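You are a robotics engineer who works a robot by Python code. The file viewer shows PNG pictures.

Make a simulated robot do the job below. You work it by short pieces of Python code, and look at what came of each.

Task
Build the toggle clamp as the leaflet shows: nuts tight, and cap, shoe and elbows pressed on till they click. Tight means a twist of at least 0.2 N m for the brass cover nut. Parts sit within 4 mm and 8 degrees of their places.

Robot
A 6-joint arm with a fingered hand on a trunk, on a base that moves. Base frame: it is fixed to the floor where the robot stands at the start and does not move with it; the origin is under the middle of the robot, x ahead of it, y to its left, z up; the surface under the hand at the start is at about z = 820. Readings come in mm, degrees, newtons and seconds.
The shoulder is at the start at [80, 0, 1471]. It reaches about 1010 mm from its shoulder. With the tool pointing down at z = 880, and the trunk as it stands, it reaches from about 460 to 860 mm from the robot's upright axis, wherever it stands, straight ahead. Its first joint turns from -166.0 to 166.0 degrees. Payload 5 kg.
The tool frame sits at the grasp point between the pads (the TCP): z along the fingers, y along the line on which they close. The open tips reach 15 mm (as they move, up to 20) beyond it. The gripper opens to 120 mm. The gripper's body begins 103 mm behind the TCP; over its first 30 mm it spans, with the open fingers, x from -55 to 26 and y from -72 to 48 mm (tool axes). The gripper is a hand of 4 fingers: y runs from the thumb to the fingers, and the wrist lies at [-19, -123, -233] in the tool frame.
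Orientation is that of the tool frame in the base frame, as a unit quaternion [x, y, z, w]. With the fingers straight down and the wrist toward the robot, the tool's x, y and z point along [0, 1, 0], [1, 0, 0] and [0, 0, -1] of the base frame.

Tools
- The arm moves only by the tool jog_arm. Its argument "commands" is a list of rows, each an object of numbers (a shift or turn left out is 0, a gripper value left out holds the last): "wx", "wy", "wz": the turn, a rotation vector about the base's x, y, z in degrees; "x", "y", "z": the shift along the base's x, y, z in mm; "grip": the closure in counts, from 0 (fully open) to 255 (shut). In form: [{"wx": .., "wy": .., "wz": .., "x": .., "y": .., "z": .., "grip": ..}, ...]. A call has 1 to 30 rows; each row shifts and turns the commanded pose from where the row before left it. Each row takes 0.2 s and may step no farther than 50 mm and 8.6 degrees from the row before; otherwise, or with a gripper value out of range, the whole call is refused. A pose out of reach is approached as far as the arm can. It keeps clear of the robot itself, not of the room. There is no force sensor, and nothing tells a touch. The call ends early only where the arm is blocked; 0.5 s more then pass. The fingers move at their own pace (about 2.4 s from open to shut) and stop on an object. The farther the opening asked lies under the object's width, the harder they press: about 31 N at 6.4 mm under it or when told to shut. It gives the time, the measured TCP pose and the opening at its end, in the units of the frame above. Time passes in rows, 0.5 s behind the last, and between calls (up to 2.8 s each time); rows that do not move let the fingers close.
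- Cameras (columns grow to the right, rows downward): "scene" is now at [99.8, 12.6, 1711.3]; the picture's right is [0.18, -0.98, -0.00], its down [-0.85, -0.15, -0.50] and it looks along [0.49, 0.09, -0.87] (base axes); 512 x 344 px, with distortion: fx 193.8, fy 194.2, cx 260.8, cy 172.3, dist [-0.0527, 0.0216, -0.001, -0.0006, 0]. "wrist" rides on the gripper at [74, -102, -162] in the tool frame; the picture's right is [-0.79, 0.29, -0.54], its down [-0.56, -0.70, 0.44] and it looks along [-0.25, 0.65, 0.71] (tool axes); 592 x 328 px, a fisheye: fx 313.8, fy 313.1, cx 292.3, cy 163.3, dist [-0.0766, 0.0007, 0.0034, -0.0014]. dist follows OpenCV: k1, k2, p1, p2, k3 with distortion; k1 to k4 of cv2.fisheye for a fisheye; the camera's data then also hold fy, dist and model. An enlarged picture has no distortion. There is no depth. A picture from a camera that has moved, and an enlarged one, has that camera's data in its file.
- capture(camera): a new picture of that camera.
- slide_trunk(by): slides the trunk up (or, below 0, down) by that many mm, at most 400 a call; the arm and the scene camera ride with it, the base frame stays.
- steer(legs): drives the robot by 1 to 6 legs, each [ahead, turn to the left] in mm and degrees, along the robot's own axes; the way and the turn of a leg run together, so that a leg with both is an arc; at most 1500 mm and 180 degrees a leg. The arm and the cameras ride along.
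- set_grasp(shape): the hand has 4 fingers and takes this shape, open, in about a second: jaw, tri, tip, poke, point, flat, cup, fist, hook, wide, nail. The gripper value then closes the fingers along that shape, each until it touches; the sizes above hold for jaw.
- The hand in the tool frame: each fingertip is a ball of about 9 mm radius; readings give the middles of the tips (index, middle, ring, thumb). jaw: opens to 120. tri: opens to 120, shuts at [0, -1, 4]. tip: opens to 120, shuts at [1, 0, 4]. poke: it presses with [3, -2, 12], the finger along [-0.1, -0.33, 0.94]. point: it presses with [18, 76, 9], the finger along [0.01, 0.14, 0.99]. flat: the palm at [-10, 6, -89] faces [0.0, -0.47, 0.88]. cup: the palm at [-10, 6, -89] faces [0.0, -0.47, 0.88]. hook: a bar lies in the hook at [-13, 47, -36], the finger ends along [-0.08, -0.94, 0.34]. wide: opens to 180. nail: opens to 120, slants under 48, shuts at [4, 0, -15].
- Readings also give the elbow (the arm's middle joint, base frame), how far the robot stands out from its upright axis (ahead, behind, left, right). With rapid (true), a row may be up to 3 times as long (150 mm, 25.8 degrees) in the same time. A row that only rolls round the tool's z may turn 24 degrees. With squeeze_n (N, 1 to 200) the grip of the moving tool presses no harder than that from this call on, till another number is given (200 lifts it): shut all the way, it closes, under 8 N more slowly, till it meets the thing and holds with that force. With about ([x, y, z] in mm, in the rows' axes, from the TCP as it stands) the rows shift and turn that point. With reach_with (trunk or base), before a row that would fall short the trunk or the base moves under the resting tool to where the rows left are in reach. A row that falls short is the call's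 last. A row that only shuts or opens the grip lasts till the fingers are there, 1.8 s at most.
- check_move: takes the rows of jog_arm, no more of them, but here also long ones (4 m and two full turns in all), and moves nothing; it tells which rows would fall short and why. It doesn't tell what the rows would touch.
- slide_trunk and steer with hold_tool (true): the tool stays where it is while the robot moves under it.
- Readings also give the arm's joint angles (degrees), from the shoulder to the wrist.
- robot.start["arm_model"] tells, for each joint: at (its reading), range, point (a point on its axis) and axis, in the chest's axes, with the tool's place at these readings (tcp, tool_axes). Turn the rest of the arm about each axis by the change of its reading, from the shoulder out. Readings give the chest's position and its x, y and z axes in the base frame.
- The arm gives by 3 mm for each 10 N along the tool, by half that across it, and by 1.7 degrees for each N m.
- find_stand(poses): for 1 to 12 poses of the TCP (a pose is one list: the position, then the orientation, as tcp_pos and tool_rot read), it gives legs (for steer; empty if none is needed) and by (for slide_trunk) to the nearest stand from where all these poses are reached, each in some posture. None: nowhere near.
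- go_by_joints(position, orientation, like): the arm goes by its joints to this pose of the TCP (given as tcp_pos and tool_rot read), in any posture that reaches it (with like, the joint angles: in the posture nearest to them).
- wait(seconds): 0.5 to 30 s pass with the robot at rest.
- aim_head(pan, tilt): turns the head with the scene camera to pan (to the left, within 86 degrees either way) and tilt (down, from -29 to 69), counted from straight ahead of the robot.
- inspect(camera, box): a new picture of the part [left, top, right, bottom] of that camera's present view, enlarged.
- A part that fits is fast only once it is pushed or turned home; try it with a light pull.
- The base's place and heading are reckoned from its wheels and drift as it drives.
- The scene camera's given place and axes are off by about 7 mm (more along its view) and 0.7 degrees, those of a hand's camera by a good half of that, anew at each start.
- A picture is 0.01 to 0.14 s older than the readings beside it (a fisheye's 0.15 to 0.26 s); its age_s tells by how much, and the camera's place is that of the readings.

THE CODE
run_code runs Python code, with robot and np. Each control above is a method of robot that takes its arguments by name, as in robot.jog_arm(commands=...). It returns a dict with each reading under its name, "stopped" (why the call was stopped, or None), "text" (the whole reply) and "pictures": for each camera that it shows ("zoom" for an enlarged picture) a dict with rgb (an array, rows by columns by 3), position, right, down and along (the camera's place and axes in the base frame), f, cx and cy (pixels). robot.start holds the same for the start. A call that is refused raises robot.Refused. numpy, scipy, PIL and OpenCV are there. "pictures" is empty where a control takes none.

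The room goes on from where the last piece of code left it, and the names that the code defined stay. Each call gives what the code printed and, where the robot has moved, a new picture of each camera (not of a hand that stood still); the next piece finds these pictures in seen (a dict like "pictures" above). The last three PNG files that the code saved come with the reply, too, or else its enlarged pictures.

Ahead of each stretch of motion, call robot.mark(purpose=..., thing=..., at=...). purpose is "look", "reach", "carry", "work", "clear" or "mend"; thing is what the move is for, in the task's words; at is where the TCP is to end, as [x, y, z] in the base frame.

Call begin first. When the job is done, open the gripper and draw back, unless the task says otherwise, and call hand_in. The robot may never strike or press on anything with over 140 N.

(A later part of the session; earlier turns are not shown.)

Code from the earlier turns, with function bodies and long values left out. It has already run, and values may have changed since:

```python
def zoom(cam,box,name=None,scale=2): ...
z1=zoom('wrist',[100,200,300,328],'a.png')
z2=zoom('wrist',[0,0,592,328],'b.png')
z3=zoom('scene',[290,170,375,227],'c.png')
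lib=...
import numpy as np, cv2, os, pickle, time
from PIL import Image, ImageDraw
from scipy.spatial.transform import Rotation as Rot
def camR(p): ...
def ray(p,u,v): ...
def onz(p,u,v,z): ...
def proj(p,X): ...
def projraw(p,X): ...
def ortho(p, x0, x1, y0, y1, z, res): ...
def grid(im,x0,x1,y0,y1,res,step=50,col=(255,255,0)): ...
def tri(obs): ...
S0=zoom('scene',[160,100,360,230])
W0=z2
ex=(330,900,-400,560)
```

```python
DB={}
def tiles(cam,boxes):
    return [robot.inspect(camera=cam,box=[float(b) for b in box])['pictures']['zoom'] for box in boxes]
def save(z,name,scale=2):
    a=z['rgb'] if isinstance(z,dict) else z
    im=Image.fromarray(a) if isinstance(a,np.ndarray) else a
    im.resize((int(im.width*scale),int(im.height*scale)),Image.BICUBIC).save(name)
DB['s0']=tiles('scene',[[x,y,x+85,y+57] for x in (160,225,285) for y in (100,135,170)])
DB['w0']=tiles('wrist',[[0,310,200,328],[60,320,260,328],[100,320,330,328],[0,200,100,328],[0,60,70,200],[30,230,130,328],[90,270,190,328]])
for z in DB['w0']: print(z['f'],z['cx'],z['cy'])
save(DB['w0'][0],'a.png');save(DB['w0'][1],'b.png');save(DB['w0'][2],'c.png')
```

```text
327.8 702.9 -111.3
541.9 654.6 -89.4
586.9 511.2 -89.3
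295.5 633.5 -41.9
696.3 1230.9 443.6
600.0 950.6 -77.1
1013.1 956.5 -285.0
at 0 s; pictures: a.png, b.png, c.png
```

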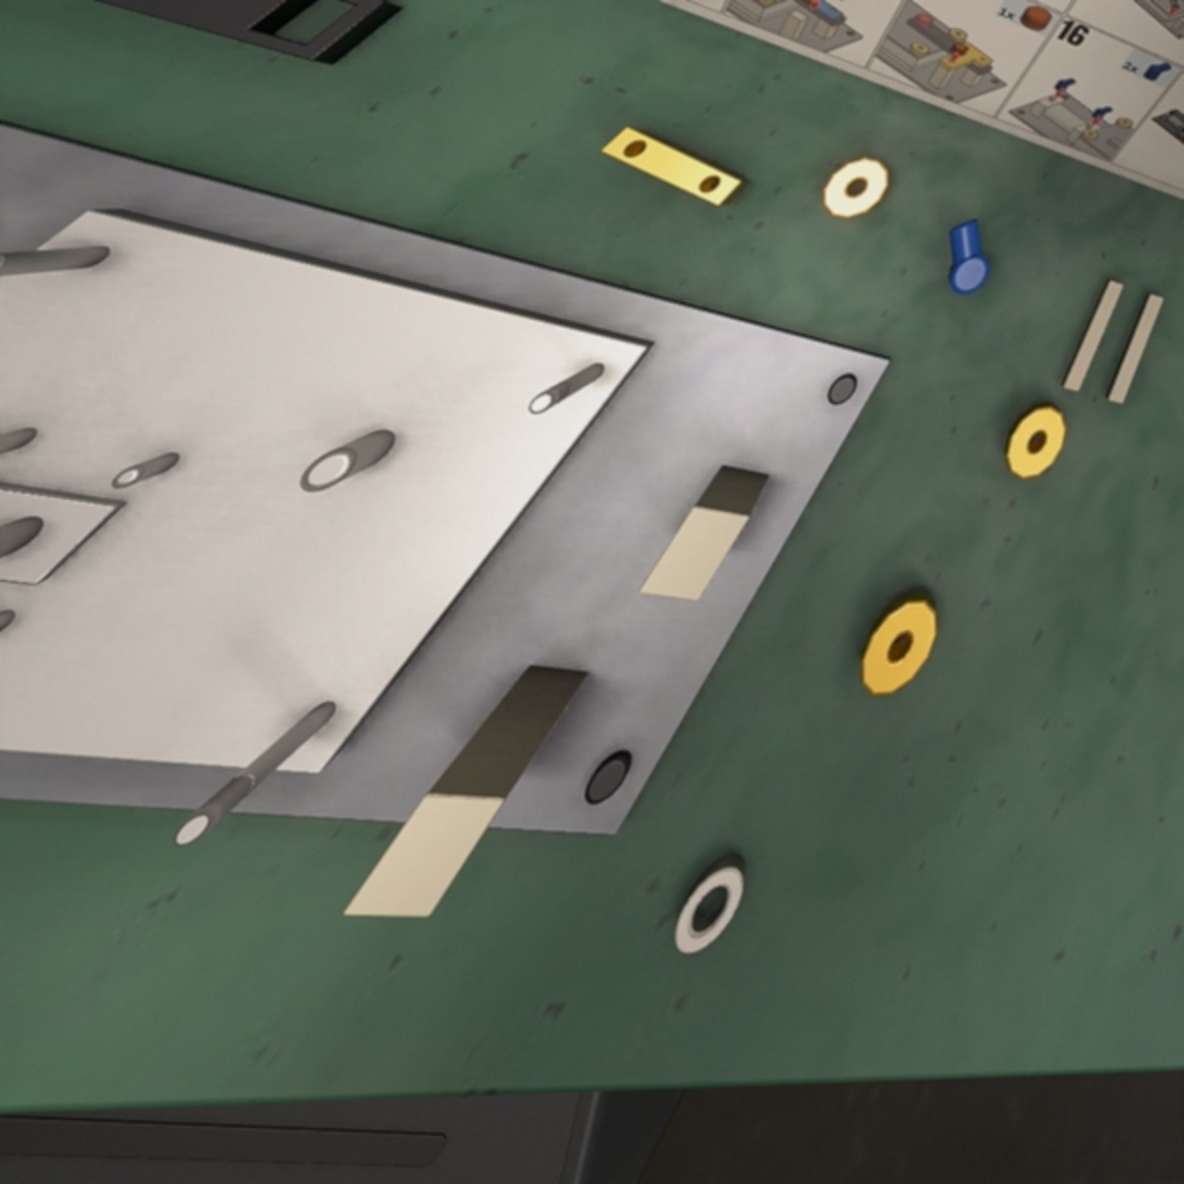

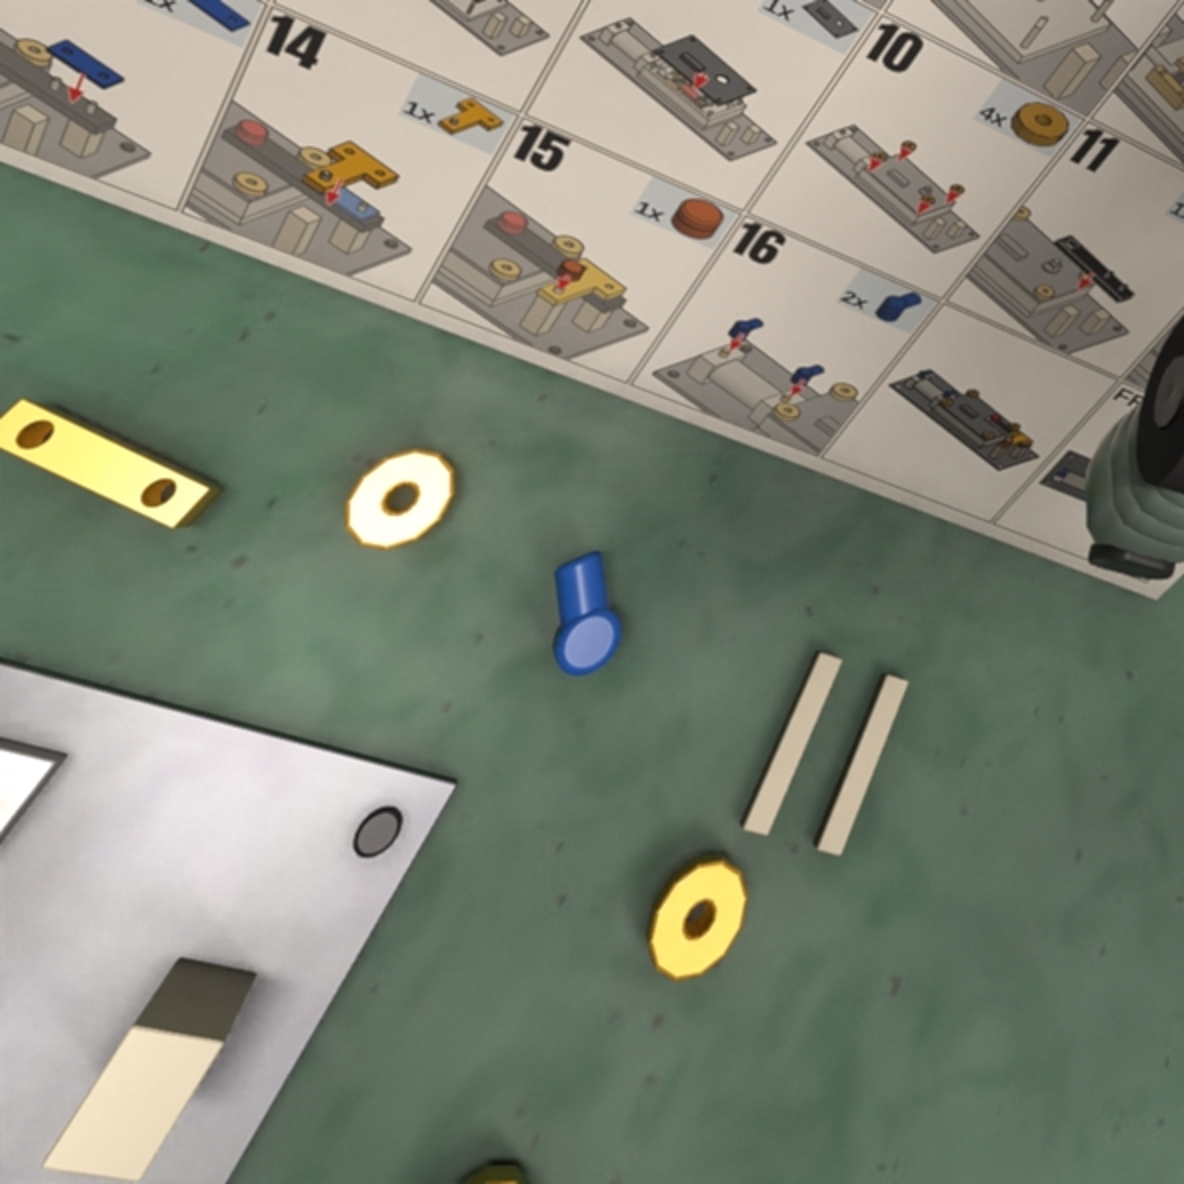

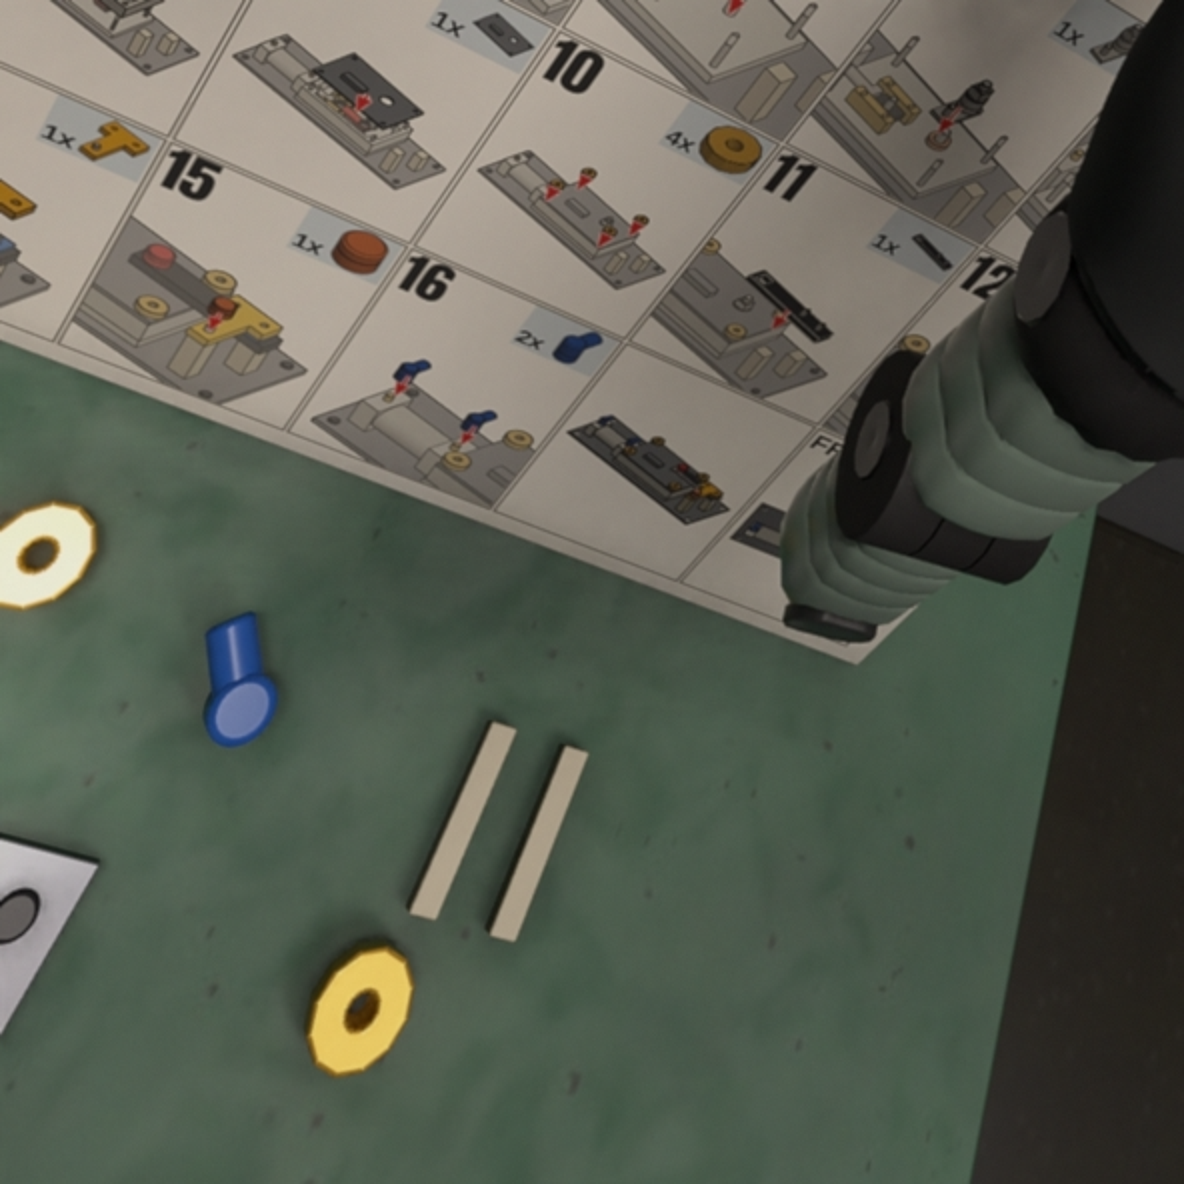

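```python
lib=r'''
AM=robot.start['arm_model']
IDX=[0,1,3,4,5,6]
Q0=np.array(AM['at'])[IDX]; PT=np.array(AM['point'])[IDX]; AX=np.array(AM['axis'])[IDX]; AX=AX/np.linalg.norm(AX,axis=1)[:,None]
RG=np.array(AM['range'])[IDX]
T0=np.eye(4); T0[:3,:3]=Rot.from_matrix(np.array(AM['tool_axes']).T).as_matrix(); T0[:3,3]=AM['tcp']
def _rot(a,t):
    K=np.array([[0,-a[2],a[1]],[a[2],0,-a[0]],[-a[1],a[0],0]]); return np.eye(3)+np.sin(t)*K+(1-np.cos(t))*K@K
def fk(q,full=False):
    R=np.eye(3); t=np.zeros(3); P=[];A=[]
    for i in range(6):
        P.append(R@PT[i]+t); A.append(R@AX[i])
        Ri=_rot(AX[i],np.radians(q[i]-Q0[i])); t=t+R@(PT[i]-Ri@PT[i]); R=R@Ri
    T=np.eye(4); T[:3,:3]=R@T0[:3,:3]; T[:3,3]=R@T0[:3,3]+t
    return (T,np.array(P),np.array(A)) if full else T
def ik(p,R,q,it=60,lim=True):
    q=np.array(q,float)
    for _ in range(it):
        T,P,A=fk(q,True)
        e=np.r_[p-T[:3,3],200*Rot.from_matrix(R@T[:3,:3].T).as_rotvec()]
        if np.abs(e).max()<0.02: break
        J=np.vstack([np.cross(A,T[:3,3]-P).T,200*A.T])
        dq=np.degrees(np.linalg.solve(J.T@J+25*np.eye(6),J.T@e)); m=np.abs(dq).max()
        q+=dq*min(1,15/m)
        if lim: q=np.clip(q,RG[:,0],RG[:,1])
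    return q,np.abs(e).max()
RD=np.array([[0,1,0],[1,0,0],[0,0,-1.]]).T
def Rz(a): return Rot.from_euler('z',a,degrees=True).as_matrix()
def Ryaw(a,tilt=0): return Rz(a)@RD@Rot.from_euler('x',tilt,degrees=True).as_matrix()
def yawof(R): return np.degrees(np.arctan2(R[1,1],R[0,1]))
def yawrange(p,cz,base=(0,0),q=None,y0=None,tilt=0):
    pc=np.array(p,float)-[base[0],base[1],cz]
    az=np.degrees(np.arctan2(pc[1],pc[0]-80))
    best=None
    for off in (0,40,-40,80,-80):
        qq=Q0.copy(); qq[0]=-az
        q1,e=ik(pc,Ryaw(az+off,tilt),qq)
        if e<0.1: best=(q1,az+off); break
    if best is None: return None
    out=[]
    for s in (-1,1):
        q,a=best
        while abs(a-az)<300:
            q2,e=ik(pc,Ryaw(a+s*5,tilt),q,it=20)
            if e>0.1 or np.abs(q2-q).max()>30: break
            q=q2;a+=s*5
        out.append((round(a),np.round(q).astype(int).tolist()))
    return out
'''
open('lib2.py','w').write(lib); exec(lib)
for cz in (1560,1470,1400,1300,1200):
    for p in ([430,20,870],[520,170,870],[620,100,870],[720,100,870]):
        print(cz,p,yawrange(p,cz))
```

```text
1560 [430, 20, 870] [(-122, [-19, 6, 81, -25, -115, 135]), (138, [6, 12, 73, 23, -115, -140])]
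1560 [520, 170, 870] [(-144, [-26, 40, 27, -6, -103, 170]), (191, [-21, 47, 12, 6, -96, -172])]
1560 [620, 100, 870] [(-105, [-22, 46, 15, -29, -85, 135]), (105, [1, 42, 23, 36, -79, -118])]
1560 [720, 100, 870] [(-56, [-19, 40, 27, -41, -63, 93]), (59, [1, 43, 20, 42, -51, -84])]
1470 [430, 20, 870] [(-87, [-24, -4, 107, -38, -113, 98]), (98, [14, 3, 100, 37, -114, -100])]
1470 [520, 170, 870] [(-84, [-35, 17, 81, -35, -114, 109]), (136, [-10, 25, 68, 32, -114, -118])]
1470 [620, 100, 870] [(-140, [-17, 50, 24, -14, -108, 157]), (145, [-4, 52, 18, 22, -100, -143])]
1470 [720, 100, 870] [(-86, [-20, 50, 23, -35, -86, 113]), (84, [2, 48, 28, 38, -76, -96])]
1400 [430, 20, 870] [(-72, [-24, -6, 121, -41, -114, 78]), (78, [17, 0, 116, 41, -113, -78])]
1400 [520, 170, 870] [(-64, [-36, 13, 99, -40, -113, 84]), (111, [-7, 19, 89, 40, -113, -89])]
1400 [620, 100, 870] [(-90, [-23, 28, 76, -38, -115, 100]), (125, [-1, 39, 57, 33, -115, -115])]
1400 [720, 100, 870] [(-101, [-19, 54, 27, -32, -100, 120]), (104, [1, 58, 18, 36, -88, -110])]
1300 [430, 20, 870] [(-47, [-21, -5, 140, -37, -114, 46]), (53, [17, 0, 135, 39, -115, -48])]
1300 [520, 170, 870] [(-39, [-35, 12, 119, -39, -113, 52]), (86, [-6, 18, 110, 41, -114, -59])]
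1300 [620, 100, 870] [(-65, [-23, 25, 99, -42, -115, 67]), (90, [2, 31, 88, 41, -114, -74])]
1300 [720, 100, 870] [(-91, [-20, 47, 58, -38, -115, 97]), (124, [-1, 69, 12, 31, -102, -122])]
1200 [430, 20, 870] None
1200 [520, 170, 870] [(16, [-20, 17, 135, -2, -115, 2]), (26, [-16, 17, 135, 7, -115, -5])]
1200 [620, 100, 870] [(-30, [-19, 26, 117, -29, -114, 29]), (60, [2, 31, 108, 36, -115, -40])]
1200 [720, 100, 870] [(-61, [-19, 43, 85, -41, -114, 59]), (94, [2, 53, 64, 41, -114, -77])]
at 0 s; pictures: none, as the robot has not moved
```

```python
pairs={'leaf TL':((239,22),(152.5,200.5)),'leaf BL':((236,168),(113,332.5)),'leaf BR':((436,187),(278,394)),
'slider':((199,157),(72,307)),'nut':((315.5,190.5),(180,382)),'base far right bolt':None,'elbow far':((103,71),(36,182))}
for k,v in pairs.items():
    if v: print(k,tri([(S0,*v[0]),(W0,*v[1])]))
import scipy, sys
print(scipy.__version__,cv2.__version__,os.cpu_count())
try:
    import matplotlib; print('mpl')
except Exception as e: print(e)
```

```text
leaf TL (array([ 792.62,  171.83, 1081.71]), [11.69, 11.69])
leaf BL (array([630.55, 149.15, 852.1 ]), [7.28, 7.28])
leaf BR (array([ 648.73, -247.01,  870.49]), [3.23, 3.23])
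slider (array([642.34, 231.59, 851.32]), [8.21, 8.21])
nut (array([596.74, -17.03, 874.45]), [3.33, 3.33])
elbow far (array([833.45, 512.99, 850.55]), [11.73, 11.73])
1.16.1 4.12.0 2
No module named 'matplotlib'
at 0 s; pictures: none, as the robot has not moved
```

```python
lib=r'''
from scipy.spatial.transform import Slerp
def Rq(q): return Rot.from_quat(q).as_matrix()
class St: pass
def brief(r):
    R=Rq(r['tool_rot']); d=np.array(r['tcp_pos'])-C.p; dr=np.degrees(Rot.from_matrix(R@C.R.T).as_rotvec())
    print('t',r['t'],'tcp',r['tcp_pos'],'yaw %.1f'%yawof(R),'dev',np.round(d,1),np.round(dr,2),'open',r['opening'],'stop',r['stopped'])
def note(r,kind):
    C.r=r; LOG.append(dict(kind=kind,p=C.p.copy(),R=C.R.copy(),g=C.g,r={k:v for k,v in r.items() if k!='pictures'},
        cams={c:{k:v for k,v in p.items() if k!='rgb'} for c,p in r['pictures'].items()}))
def plan(wps,v=40,w=7.5,ease=True):
    # wps: list of (pos, R, grip or None); a rounded, eased path through them
    P=[C.p]+[np.array(a[0],float) for a in wps]; Rs=[C.R]+[a[1] for a in wps]
    G=[C.g]
    for a in wps: G.append(G[-1] if len(a)<3 or a[2] is None else a[2])
    L=[max(np.linalg.norm(P[i+1]-P[i])/v,np.degrees(Rot.from_matrix(Rs[i+1]@Rs[i].T).magnitude())/w,1e-3) for i in range(len(P)-1)]
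    s=np.r_[0,np.cumsum(L)]; n=int(np.ceil(s[-1]-1e-6))
    if ease and n>=3:
        wt=np.r_[0.5,np.ones(n-1),0.5] if n<5 else np.r_[0.5,np.ones(n-1),0.6,0.3]
    else: wt=np.ones(max(n,1))
    u=np.cumsum(wt)/wt.sum()*s[-1]; u[-1]=s[-1]
    sl=Slerp(s,Rot.from_matrix(np.array(Rs)))
    out=[]
    for x in u:
        i=min(np.searchsorted(s,x-1e-9),len(G)-1)
        out.append((np.array([np.interp(x,s,[p[k] for p in P]) for k in range(3)]),sl(x).as_matrix(),G[max(i,1)]))
    return out
def torows(path):
    rows=[];p,R=C.p,C.R
    for q,S,g in path:
        w=np.degrees(Rot.from_matrix(S@R.T).as_rotvec()); d=q-p
        rows.append(dict(x=float(d[0]),y=float(d[1]),z=float(d[2]),wx=float(w[0]),wy=float(w[1]),wz=float(w[2]),grip=float(g))); p,R=q,S
    return rows
def check(path):
    rows=torows(path); return robot.check_move(commands=rows[:30])['text']
def run(path,quiet=False,**kw):
    for i in range(0,len(path),30):
        pa=path[i:i+30]; r=robot.jog_arm(commands=torows(pa),**kw)
        C.p,C.R,C.g=pa[-1][0].copy(),pa[-1][1].copy(),pa[-1][2]; note(r,'jog')
        if not quiet: brief(r)
        if r['stopped']:
            print(r['text']); raise RuntimeError('stopped: '+str(r['stopped']))
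    return r
def go(*wps,v=40,w=7.5,ease=True,**kw): return run(plan(list(wps),v,w,ease),**kw)
def mark(purpose,thing,at): robot.mark(purpose=purpose,thing=thing,at=[round(float(a),1) for a in at])
def shape(s):
    r=robot.set_grasp(shape=s); C.g=0; note(r,'shape'); print(r['shape'],r['opening'],r['fingertips']); return r
'''
open('lib3.py','w').write(lib); exec(lib)
C=St(); LOG=[]
C.p=np.array([705.7,-112.0,1121.6]); C.R=RD.copy(); C.g=0
DB['s0'].append(S0); DB['w0'].append(W0)
pa=plan([([640,-50,1110],Ryaw(-5),120),([590,60,1060],Ryaw(-20),120)])
print(check(pa))
mark('reach','black slider block',[640,240,835])
r=shape('nail')
r=run(pa)
print(r['text']); print({c:{k:v for k,v in p.items() if k!='rgb'} for c,p in r['pictures'].items()})
```

```text
every row is in reach
fingertips at the last pose, as now bent (base frame): [[656.0, 44.0, 1056.0], [650.0, 23.0, 1055.0], [642.0, 3.0, 1060.0], [525.0, 84.0, 1058.0]]
nail 116.1 [[-0.2, 64.3, 5.2], [-11.5, -3.5, -50.0], [-32.4, -8.1, -62.7], [-0.1, -70.3, 1.4]]
t 3.0 tcp [590.5, 60.7, 1060.8] yaw -20.0 dev [0.5 0.7 0.8] [-0.12 -0.23  0.05] open 63.4 stop None
t: 3.0
tcp_pos: [590.5, 60.7, 1060.8]
tool_rot: [0.819, 0.574, 0.001, 0.002]
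opening: 63.4
shape: nail
fingertips: [[0.9, 40.2, -2.3], [-11.2, -4.6, -55.8], [-33.1, -8.2, -64.4], [-0.9, -42.2, -3.6]]
joint angles: [-12.4, 12.7, 0.0, 122.0, -19.4, -101.3, 22.7]
elbow: [201.7, 27.7, 1080.9]
joints allow a turn about the tool's z of: [30.0, -90.0]
trunk travel left (down, up): [-750.0, 90.0]
robot x, y, heading: [1.7, -0.5, 0.2]
stands out: [665.0, 296.0, 338.0, 338.0]
chest position: [-0.2, 1.4, 1470.4]
chest axes: [[1.0, -0.0001, 0.0], [0.0001, 1.0, -0.0001], [0.0, 0.0001, 1.0]]
head pan, tilt: [10.3, 60.0]
{}
at 3 s; pictures: scene, wrist
```

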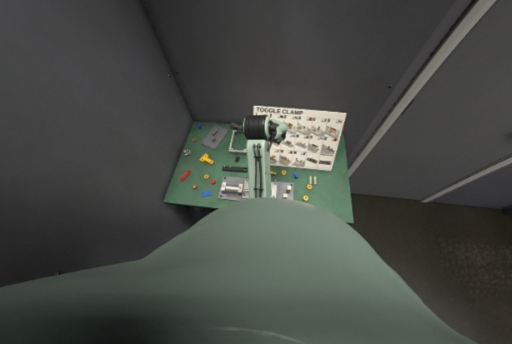

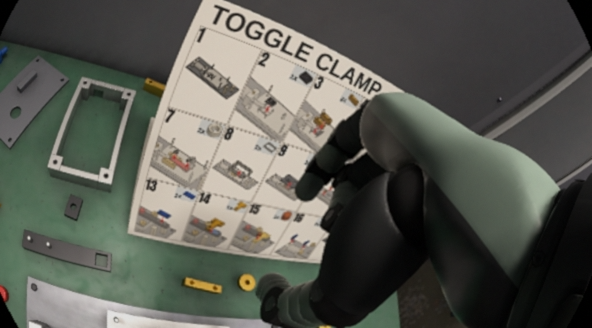

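```python
print({c:{k:v for k,v in p.items() if k!='rgb'} for c,p in seen.items()})
DB['s1']=tiles('scene',[[x,y,x+85,y+57] for x in (160,275) for y in (100,135,170)])
DB['w1']=tiles('wrist',[[110,50,200,140],[0,40,150,200],[0,200,150,328],[100,220,260,328],[0,310,200,328],[60,320,260,328],[120,120,260,260],[170,10,320,160],[230,150,350,328],[0,0,592,328]])
save(DB['w1'][0],'a.png');save(DB['s1'][3],'b.png');save(DB['s1'][4],'c.png')
```

```text
{'scene': {'position': array([  99.6,   12.9, 1711.3]), 'right': array([ 0.18, -0.98,  0.  ]), 'down': array([-0.85, -0.15, -0.5 ]), 'along': array([ 0.49,  0.09, -0.87]), 'f': 193.8, 'cx': 260.8, 'cy': 172.3, 'fy': 194.2, 'dist': array([-0.05,  0.02, -0.  , -0.  ,  0.  ]), 'model': 'radial', 'age_s': 0.038}, 'wrist': {'position': array([ 518.8,  165.5, 1223.1]), 'right': array([-0.  , -0.84,  0.54]), 'down': array([-0.85, -0.29, -0.45]), 'along': array([ 0.53, -0.46, -0.71]), 'f': 313.8, 'cx': 292.3, 'cy': 163.3, 'fy': 313.1, 'dist': array([-0.08,  0.  ,  0.  , -0.  ]), 'model': 'fisheye', 'age_s': 0.23}}
at 3 s; pictures: a.png, b.png, c.png
```

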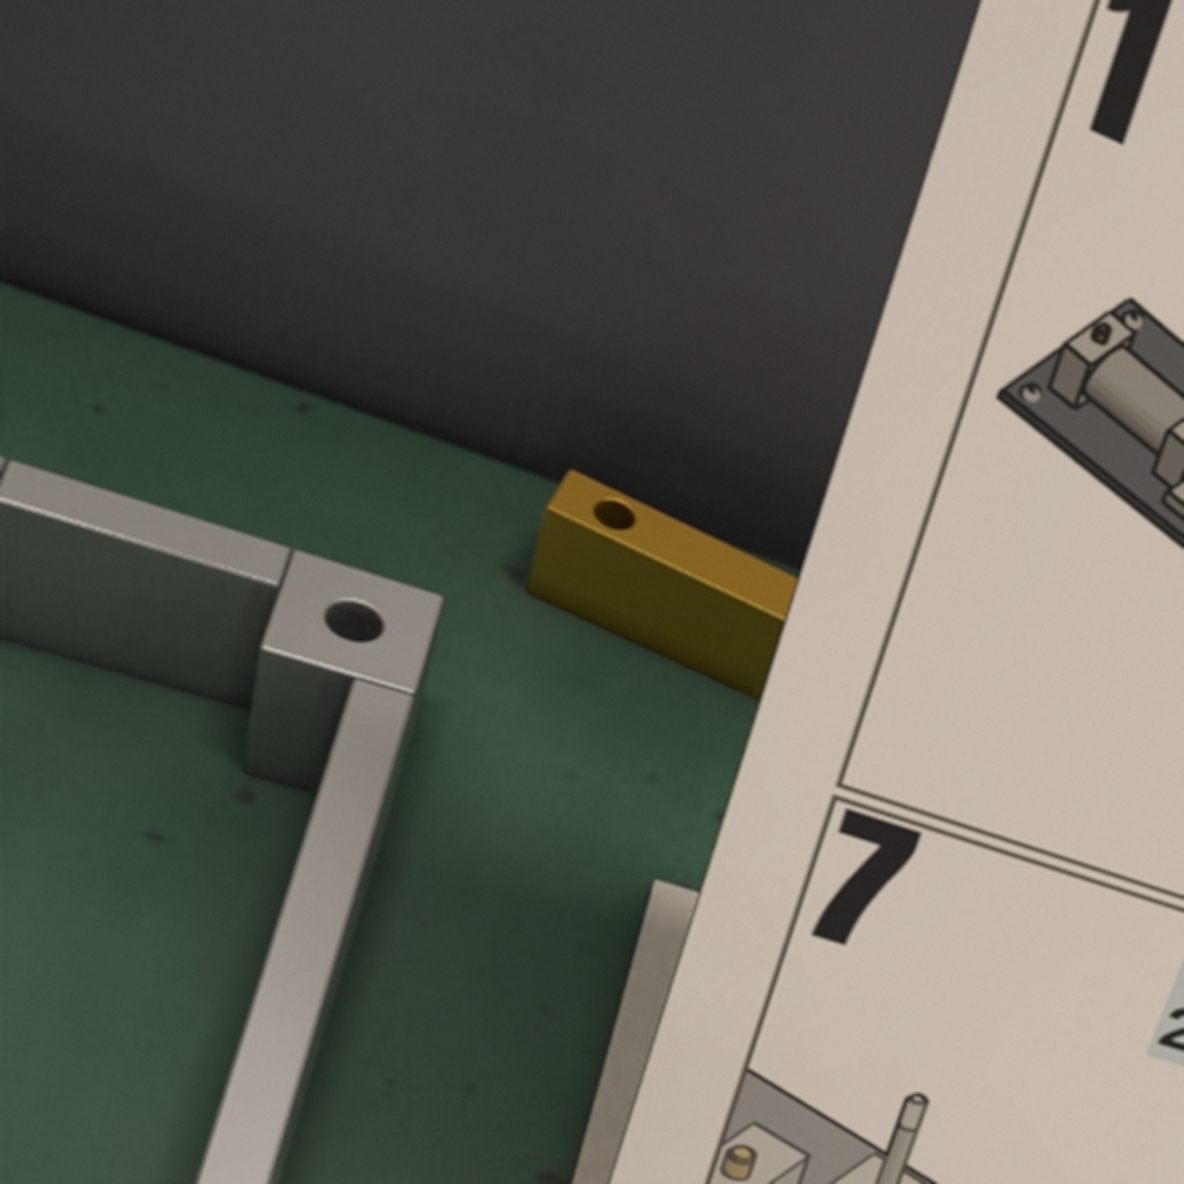

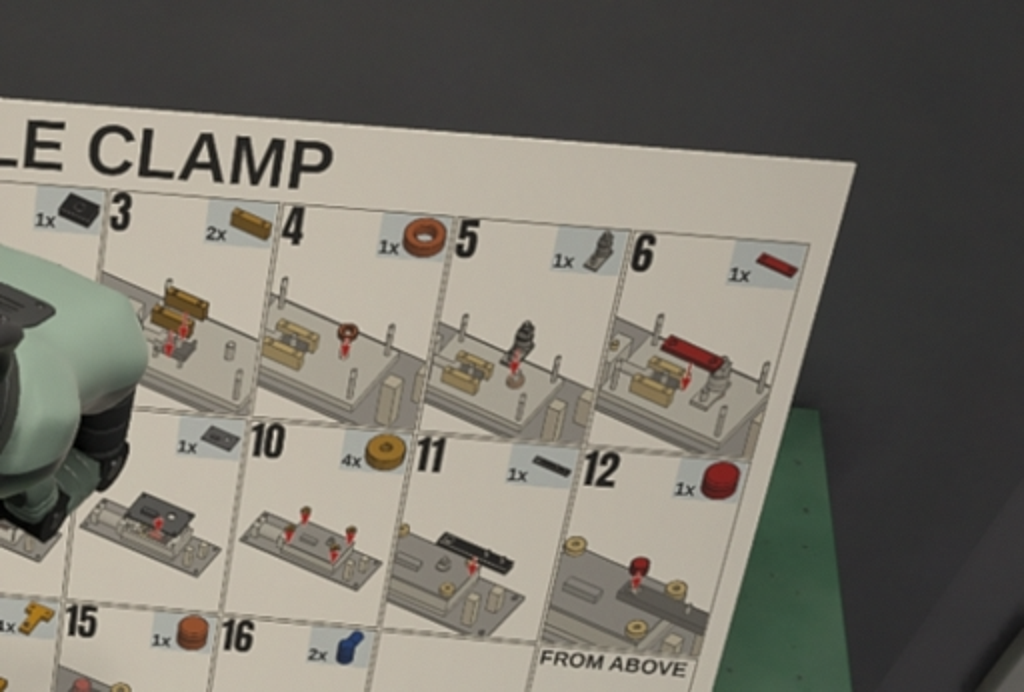

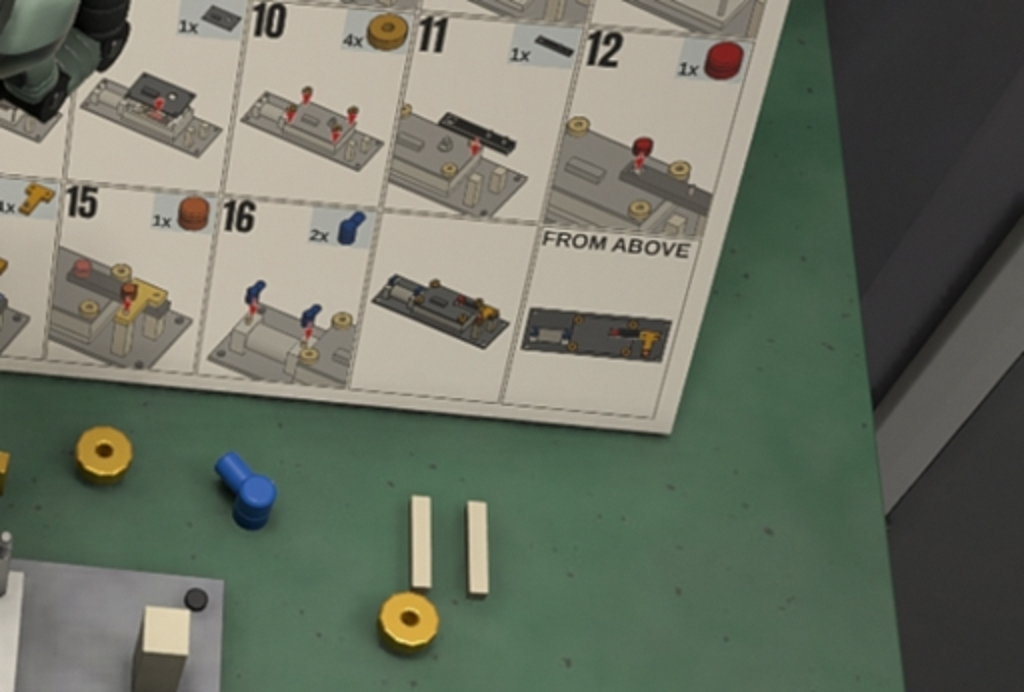

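```python
save(DB['w1'][4],'a.png');save(DB['w1'][9],'b.png');save(DB['w1'][6],'c.png')
```

```text
at 3 s; pictures: a.png, b.png, c.png
```

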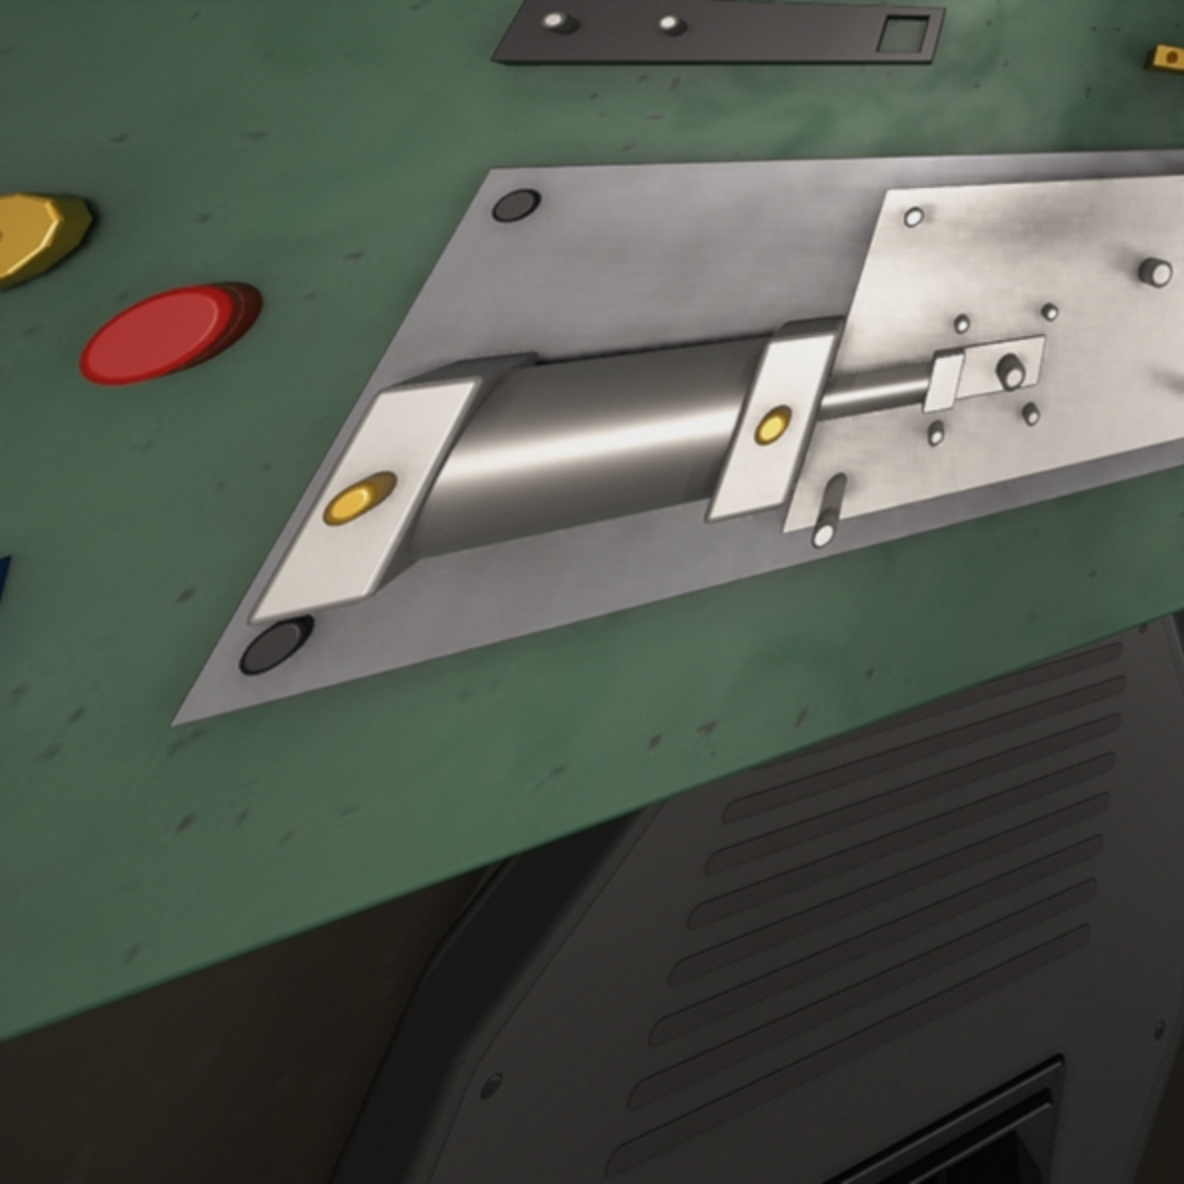

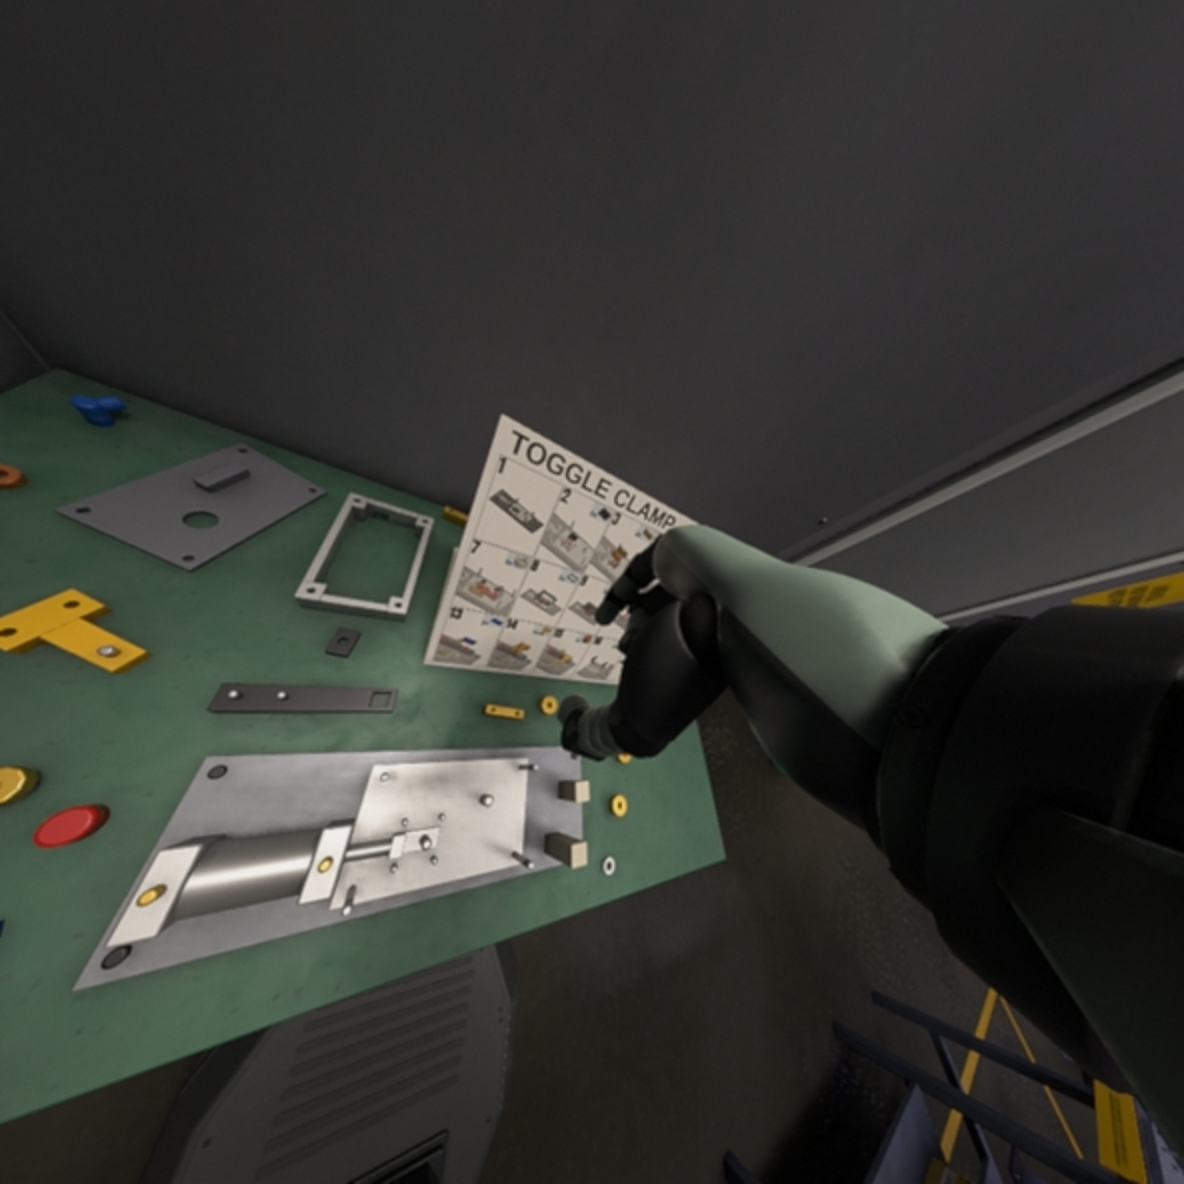

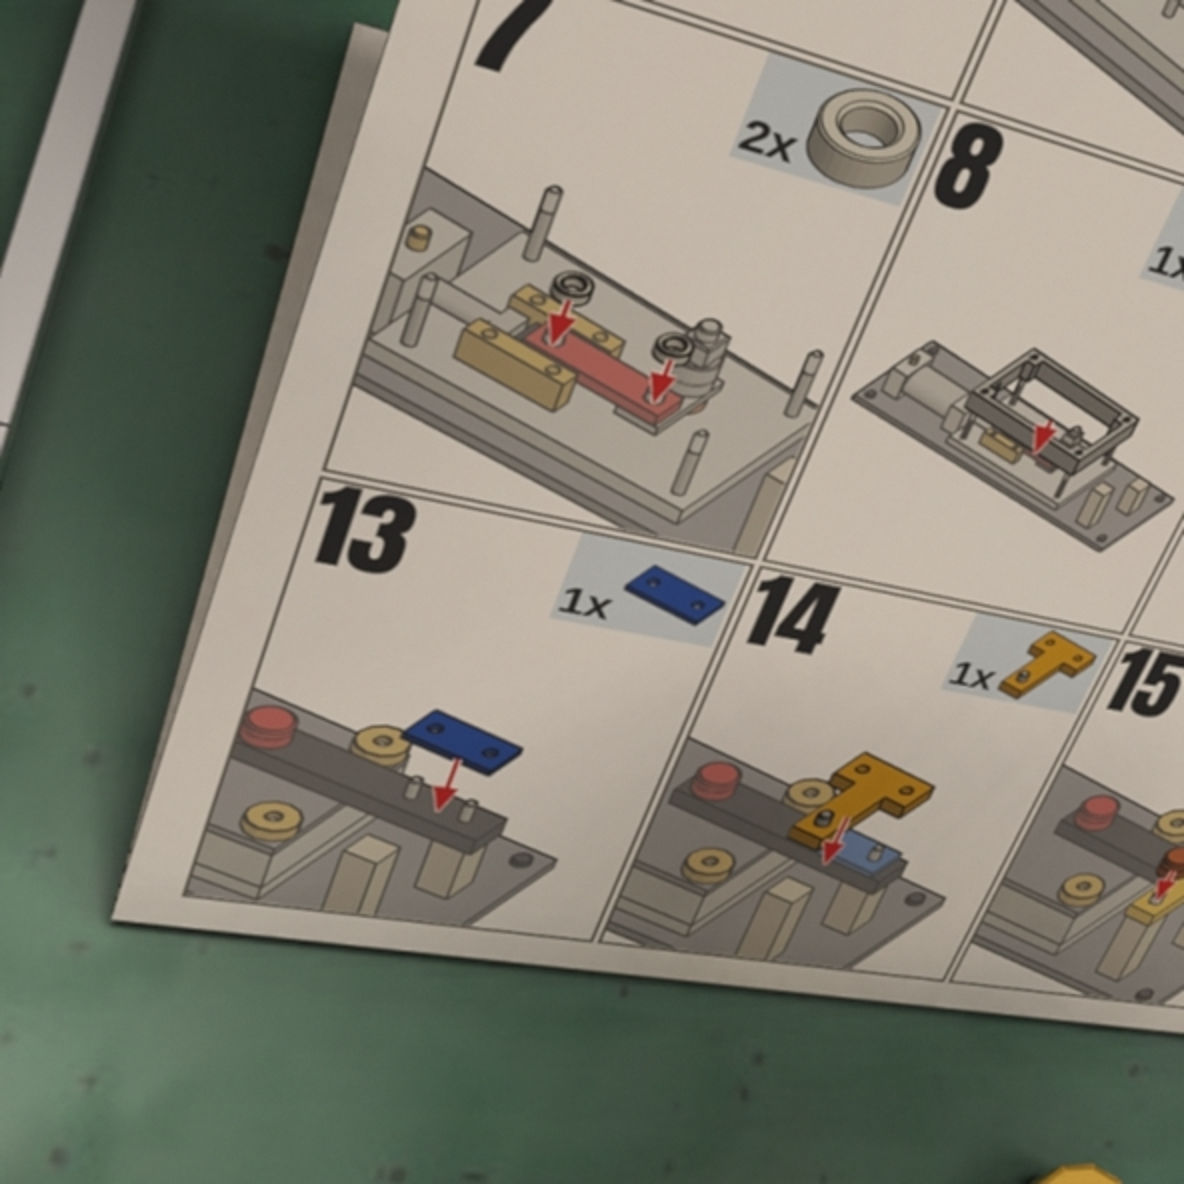

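```python
pa=plan([([615,225,975],Ryaw(-65),165)])
print(check(pa))
r=run(pa); print(r['fingertips'],r['joint angles'])
```

```text
every row is in reach
fingertips at the last pose, as now bent (base frame): [[632.0, 189.0, 977.0], [602.0, 224.0, 1031.0], [582.0, 218.0, 1040.0], [596.0, 263.0, 978.0]]
t 5.1 tcp [614.4, 226.0, 974.9] yaw -65.3 dev [-0.6  1.  -0.1] [ 0.02 -0.11 -0.29] open 42.7 stop None
[[3.8, 29.9, -15.5], [-11.9, -4.5, -55.3], [-32.8, -8.1, -65.9], [1.8, -31.6, -17.5]] [-35.3, 29.6, 0.0, 79.0, -39.4, -111.1, 86.7]
at 5 s; pictures: scene, wrist
```

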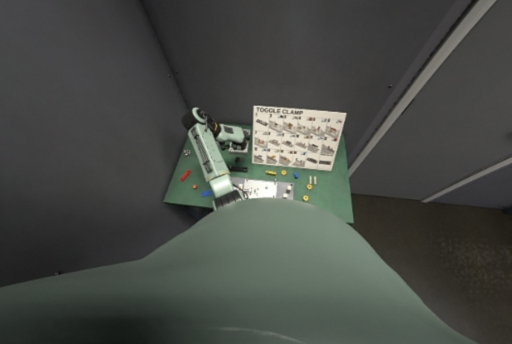

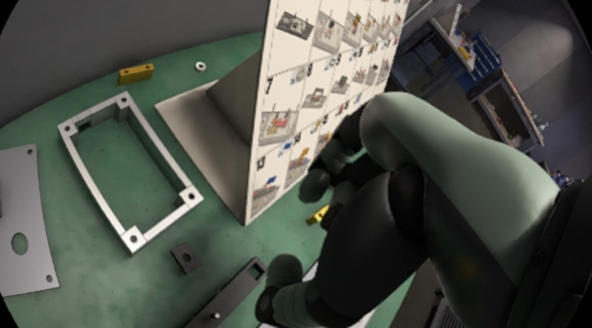

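```python
DB['s2']=tiles('scene',[[x,y,x+85,y+57] for x in (205,275) for y in (100,135,170)])
DB['w2']=tiles('wrist',[[100,30,260,140],[30,80,220,260],[0,130,100,310],[150,220,290,328],[230,160,350,328],[100,320,330,328],[240,0,420,200],[0,0,592,328],[155,228,215,288]])
save(DB['w2'][0],'a.png');save(DB['w2'][4],'b.png');save(DB['s2'][1],'c.png')
```

```text
at 5 s; pictures: a.png, b.png, c.png
```

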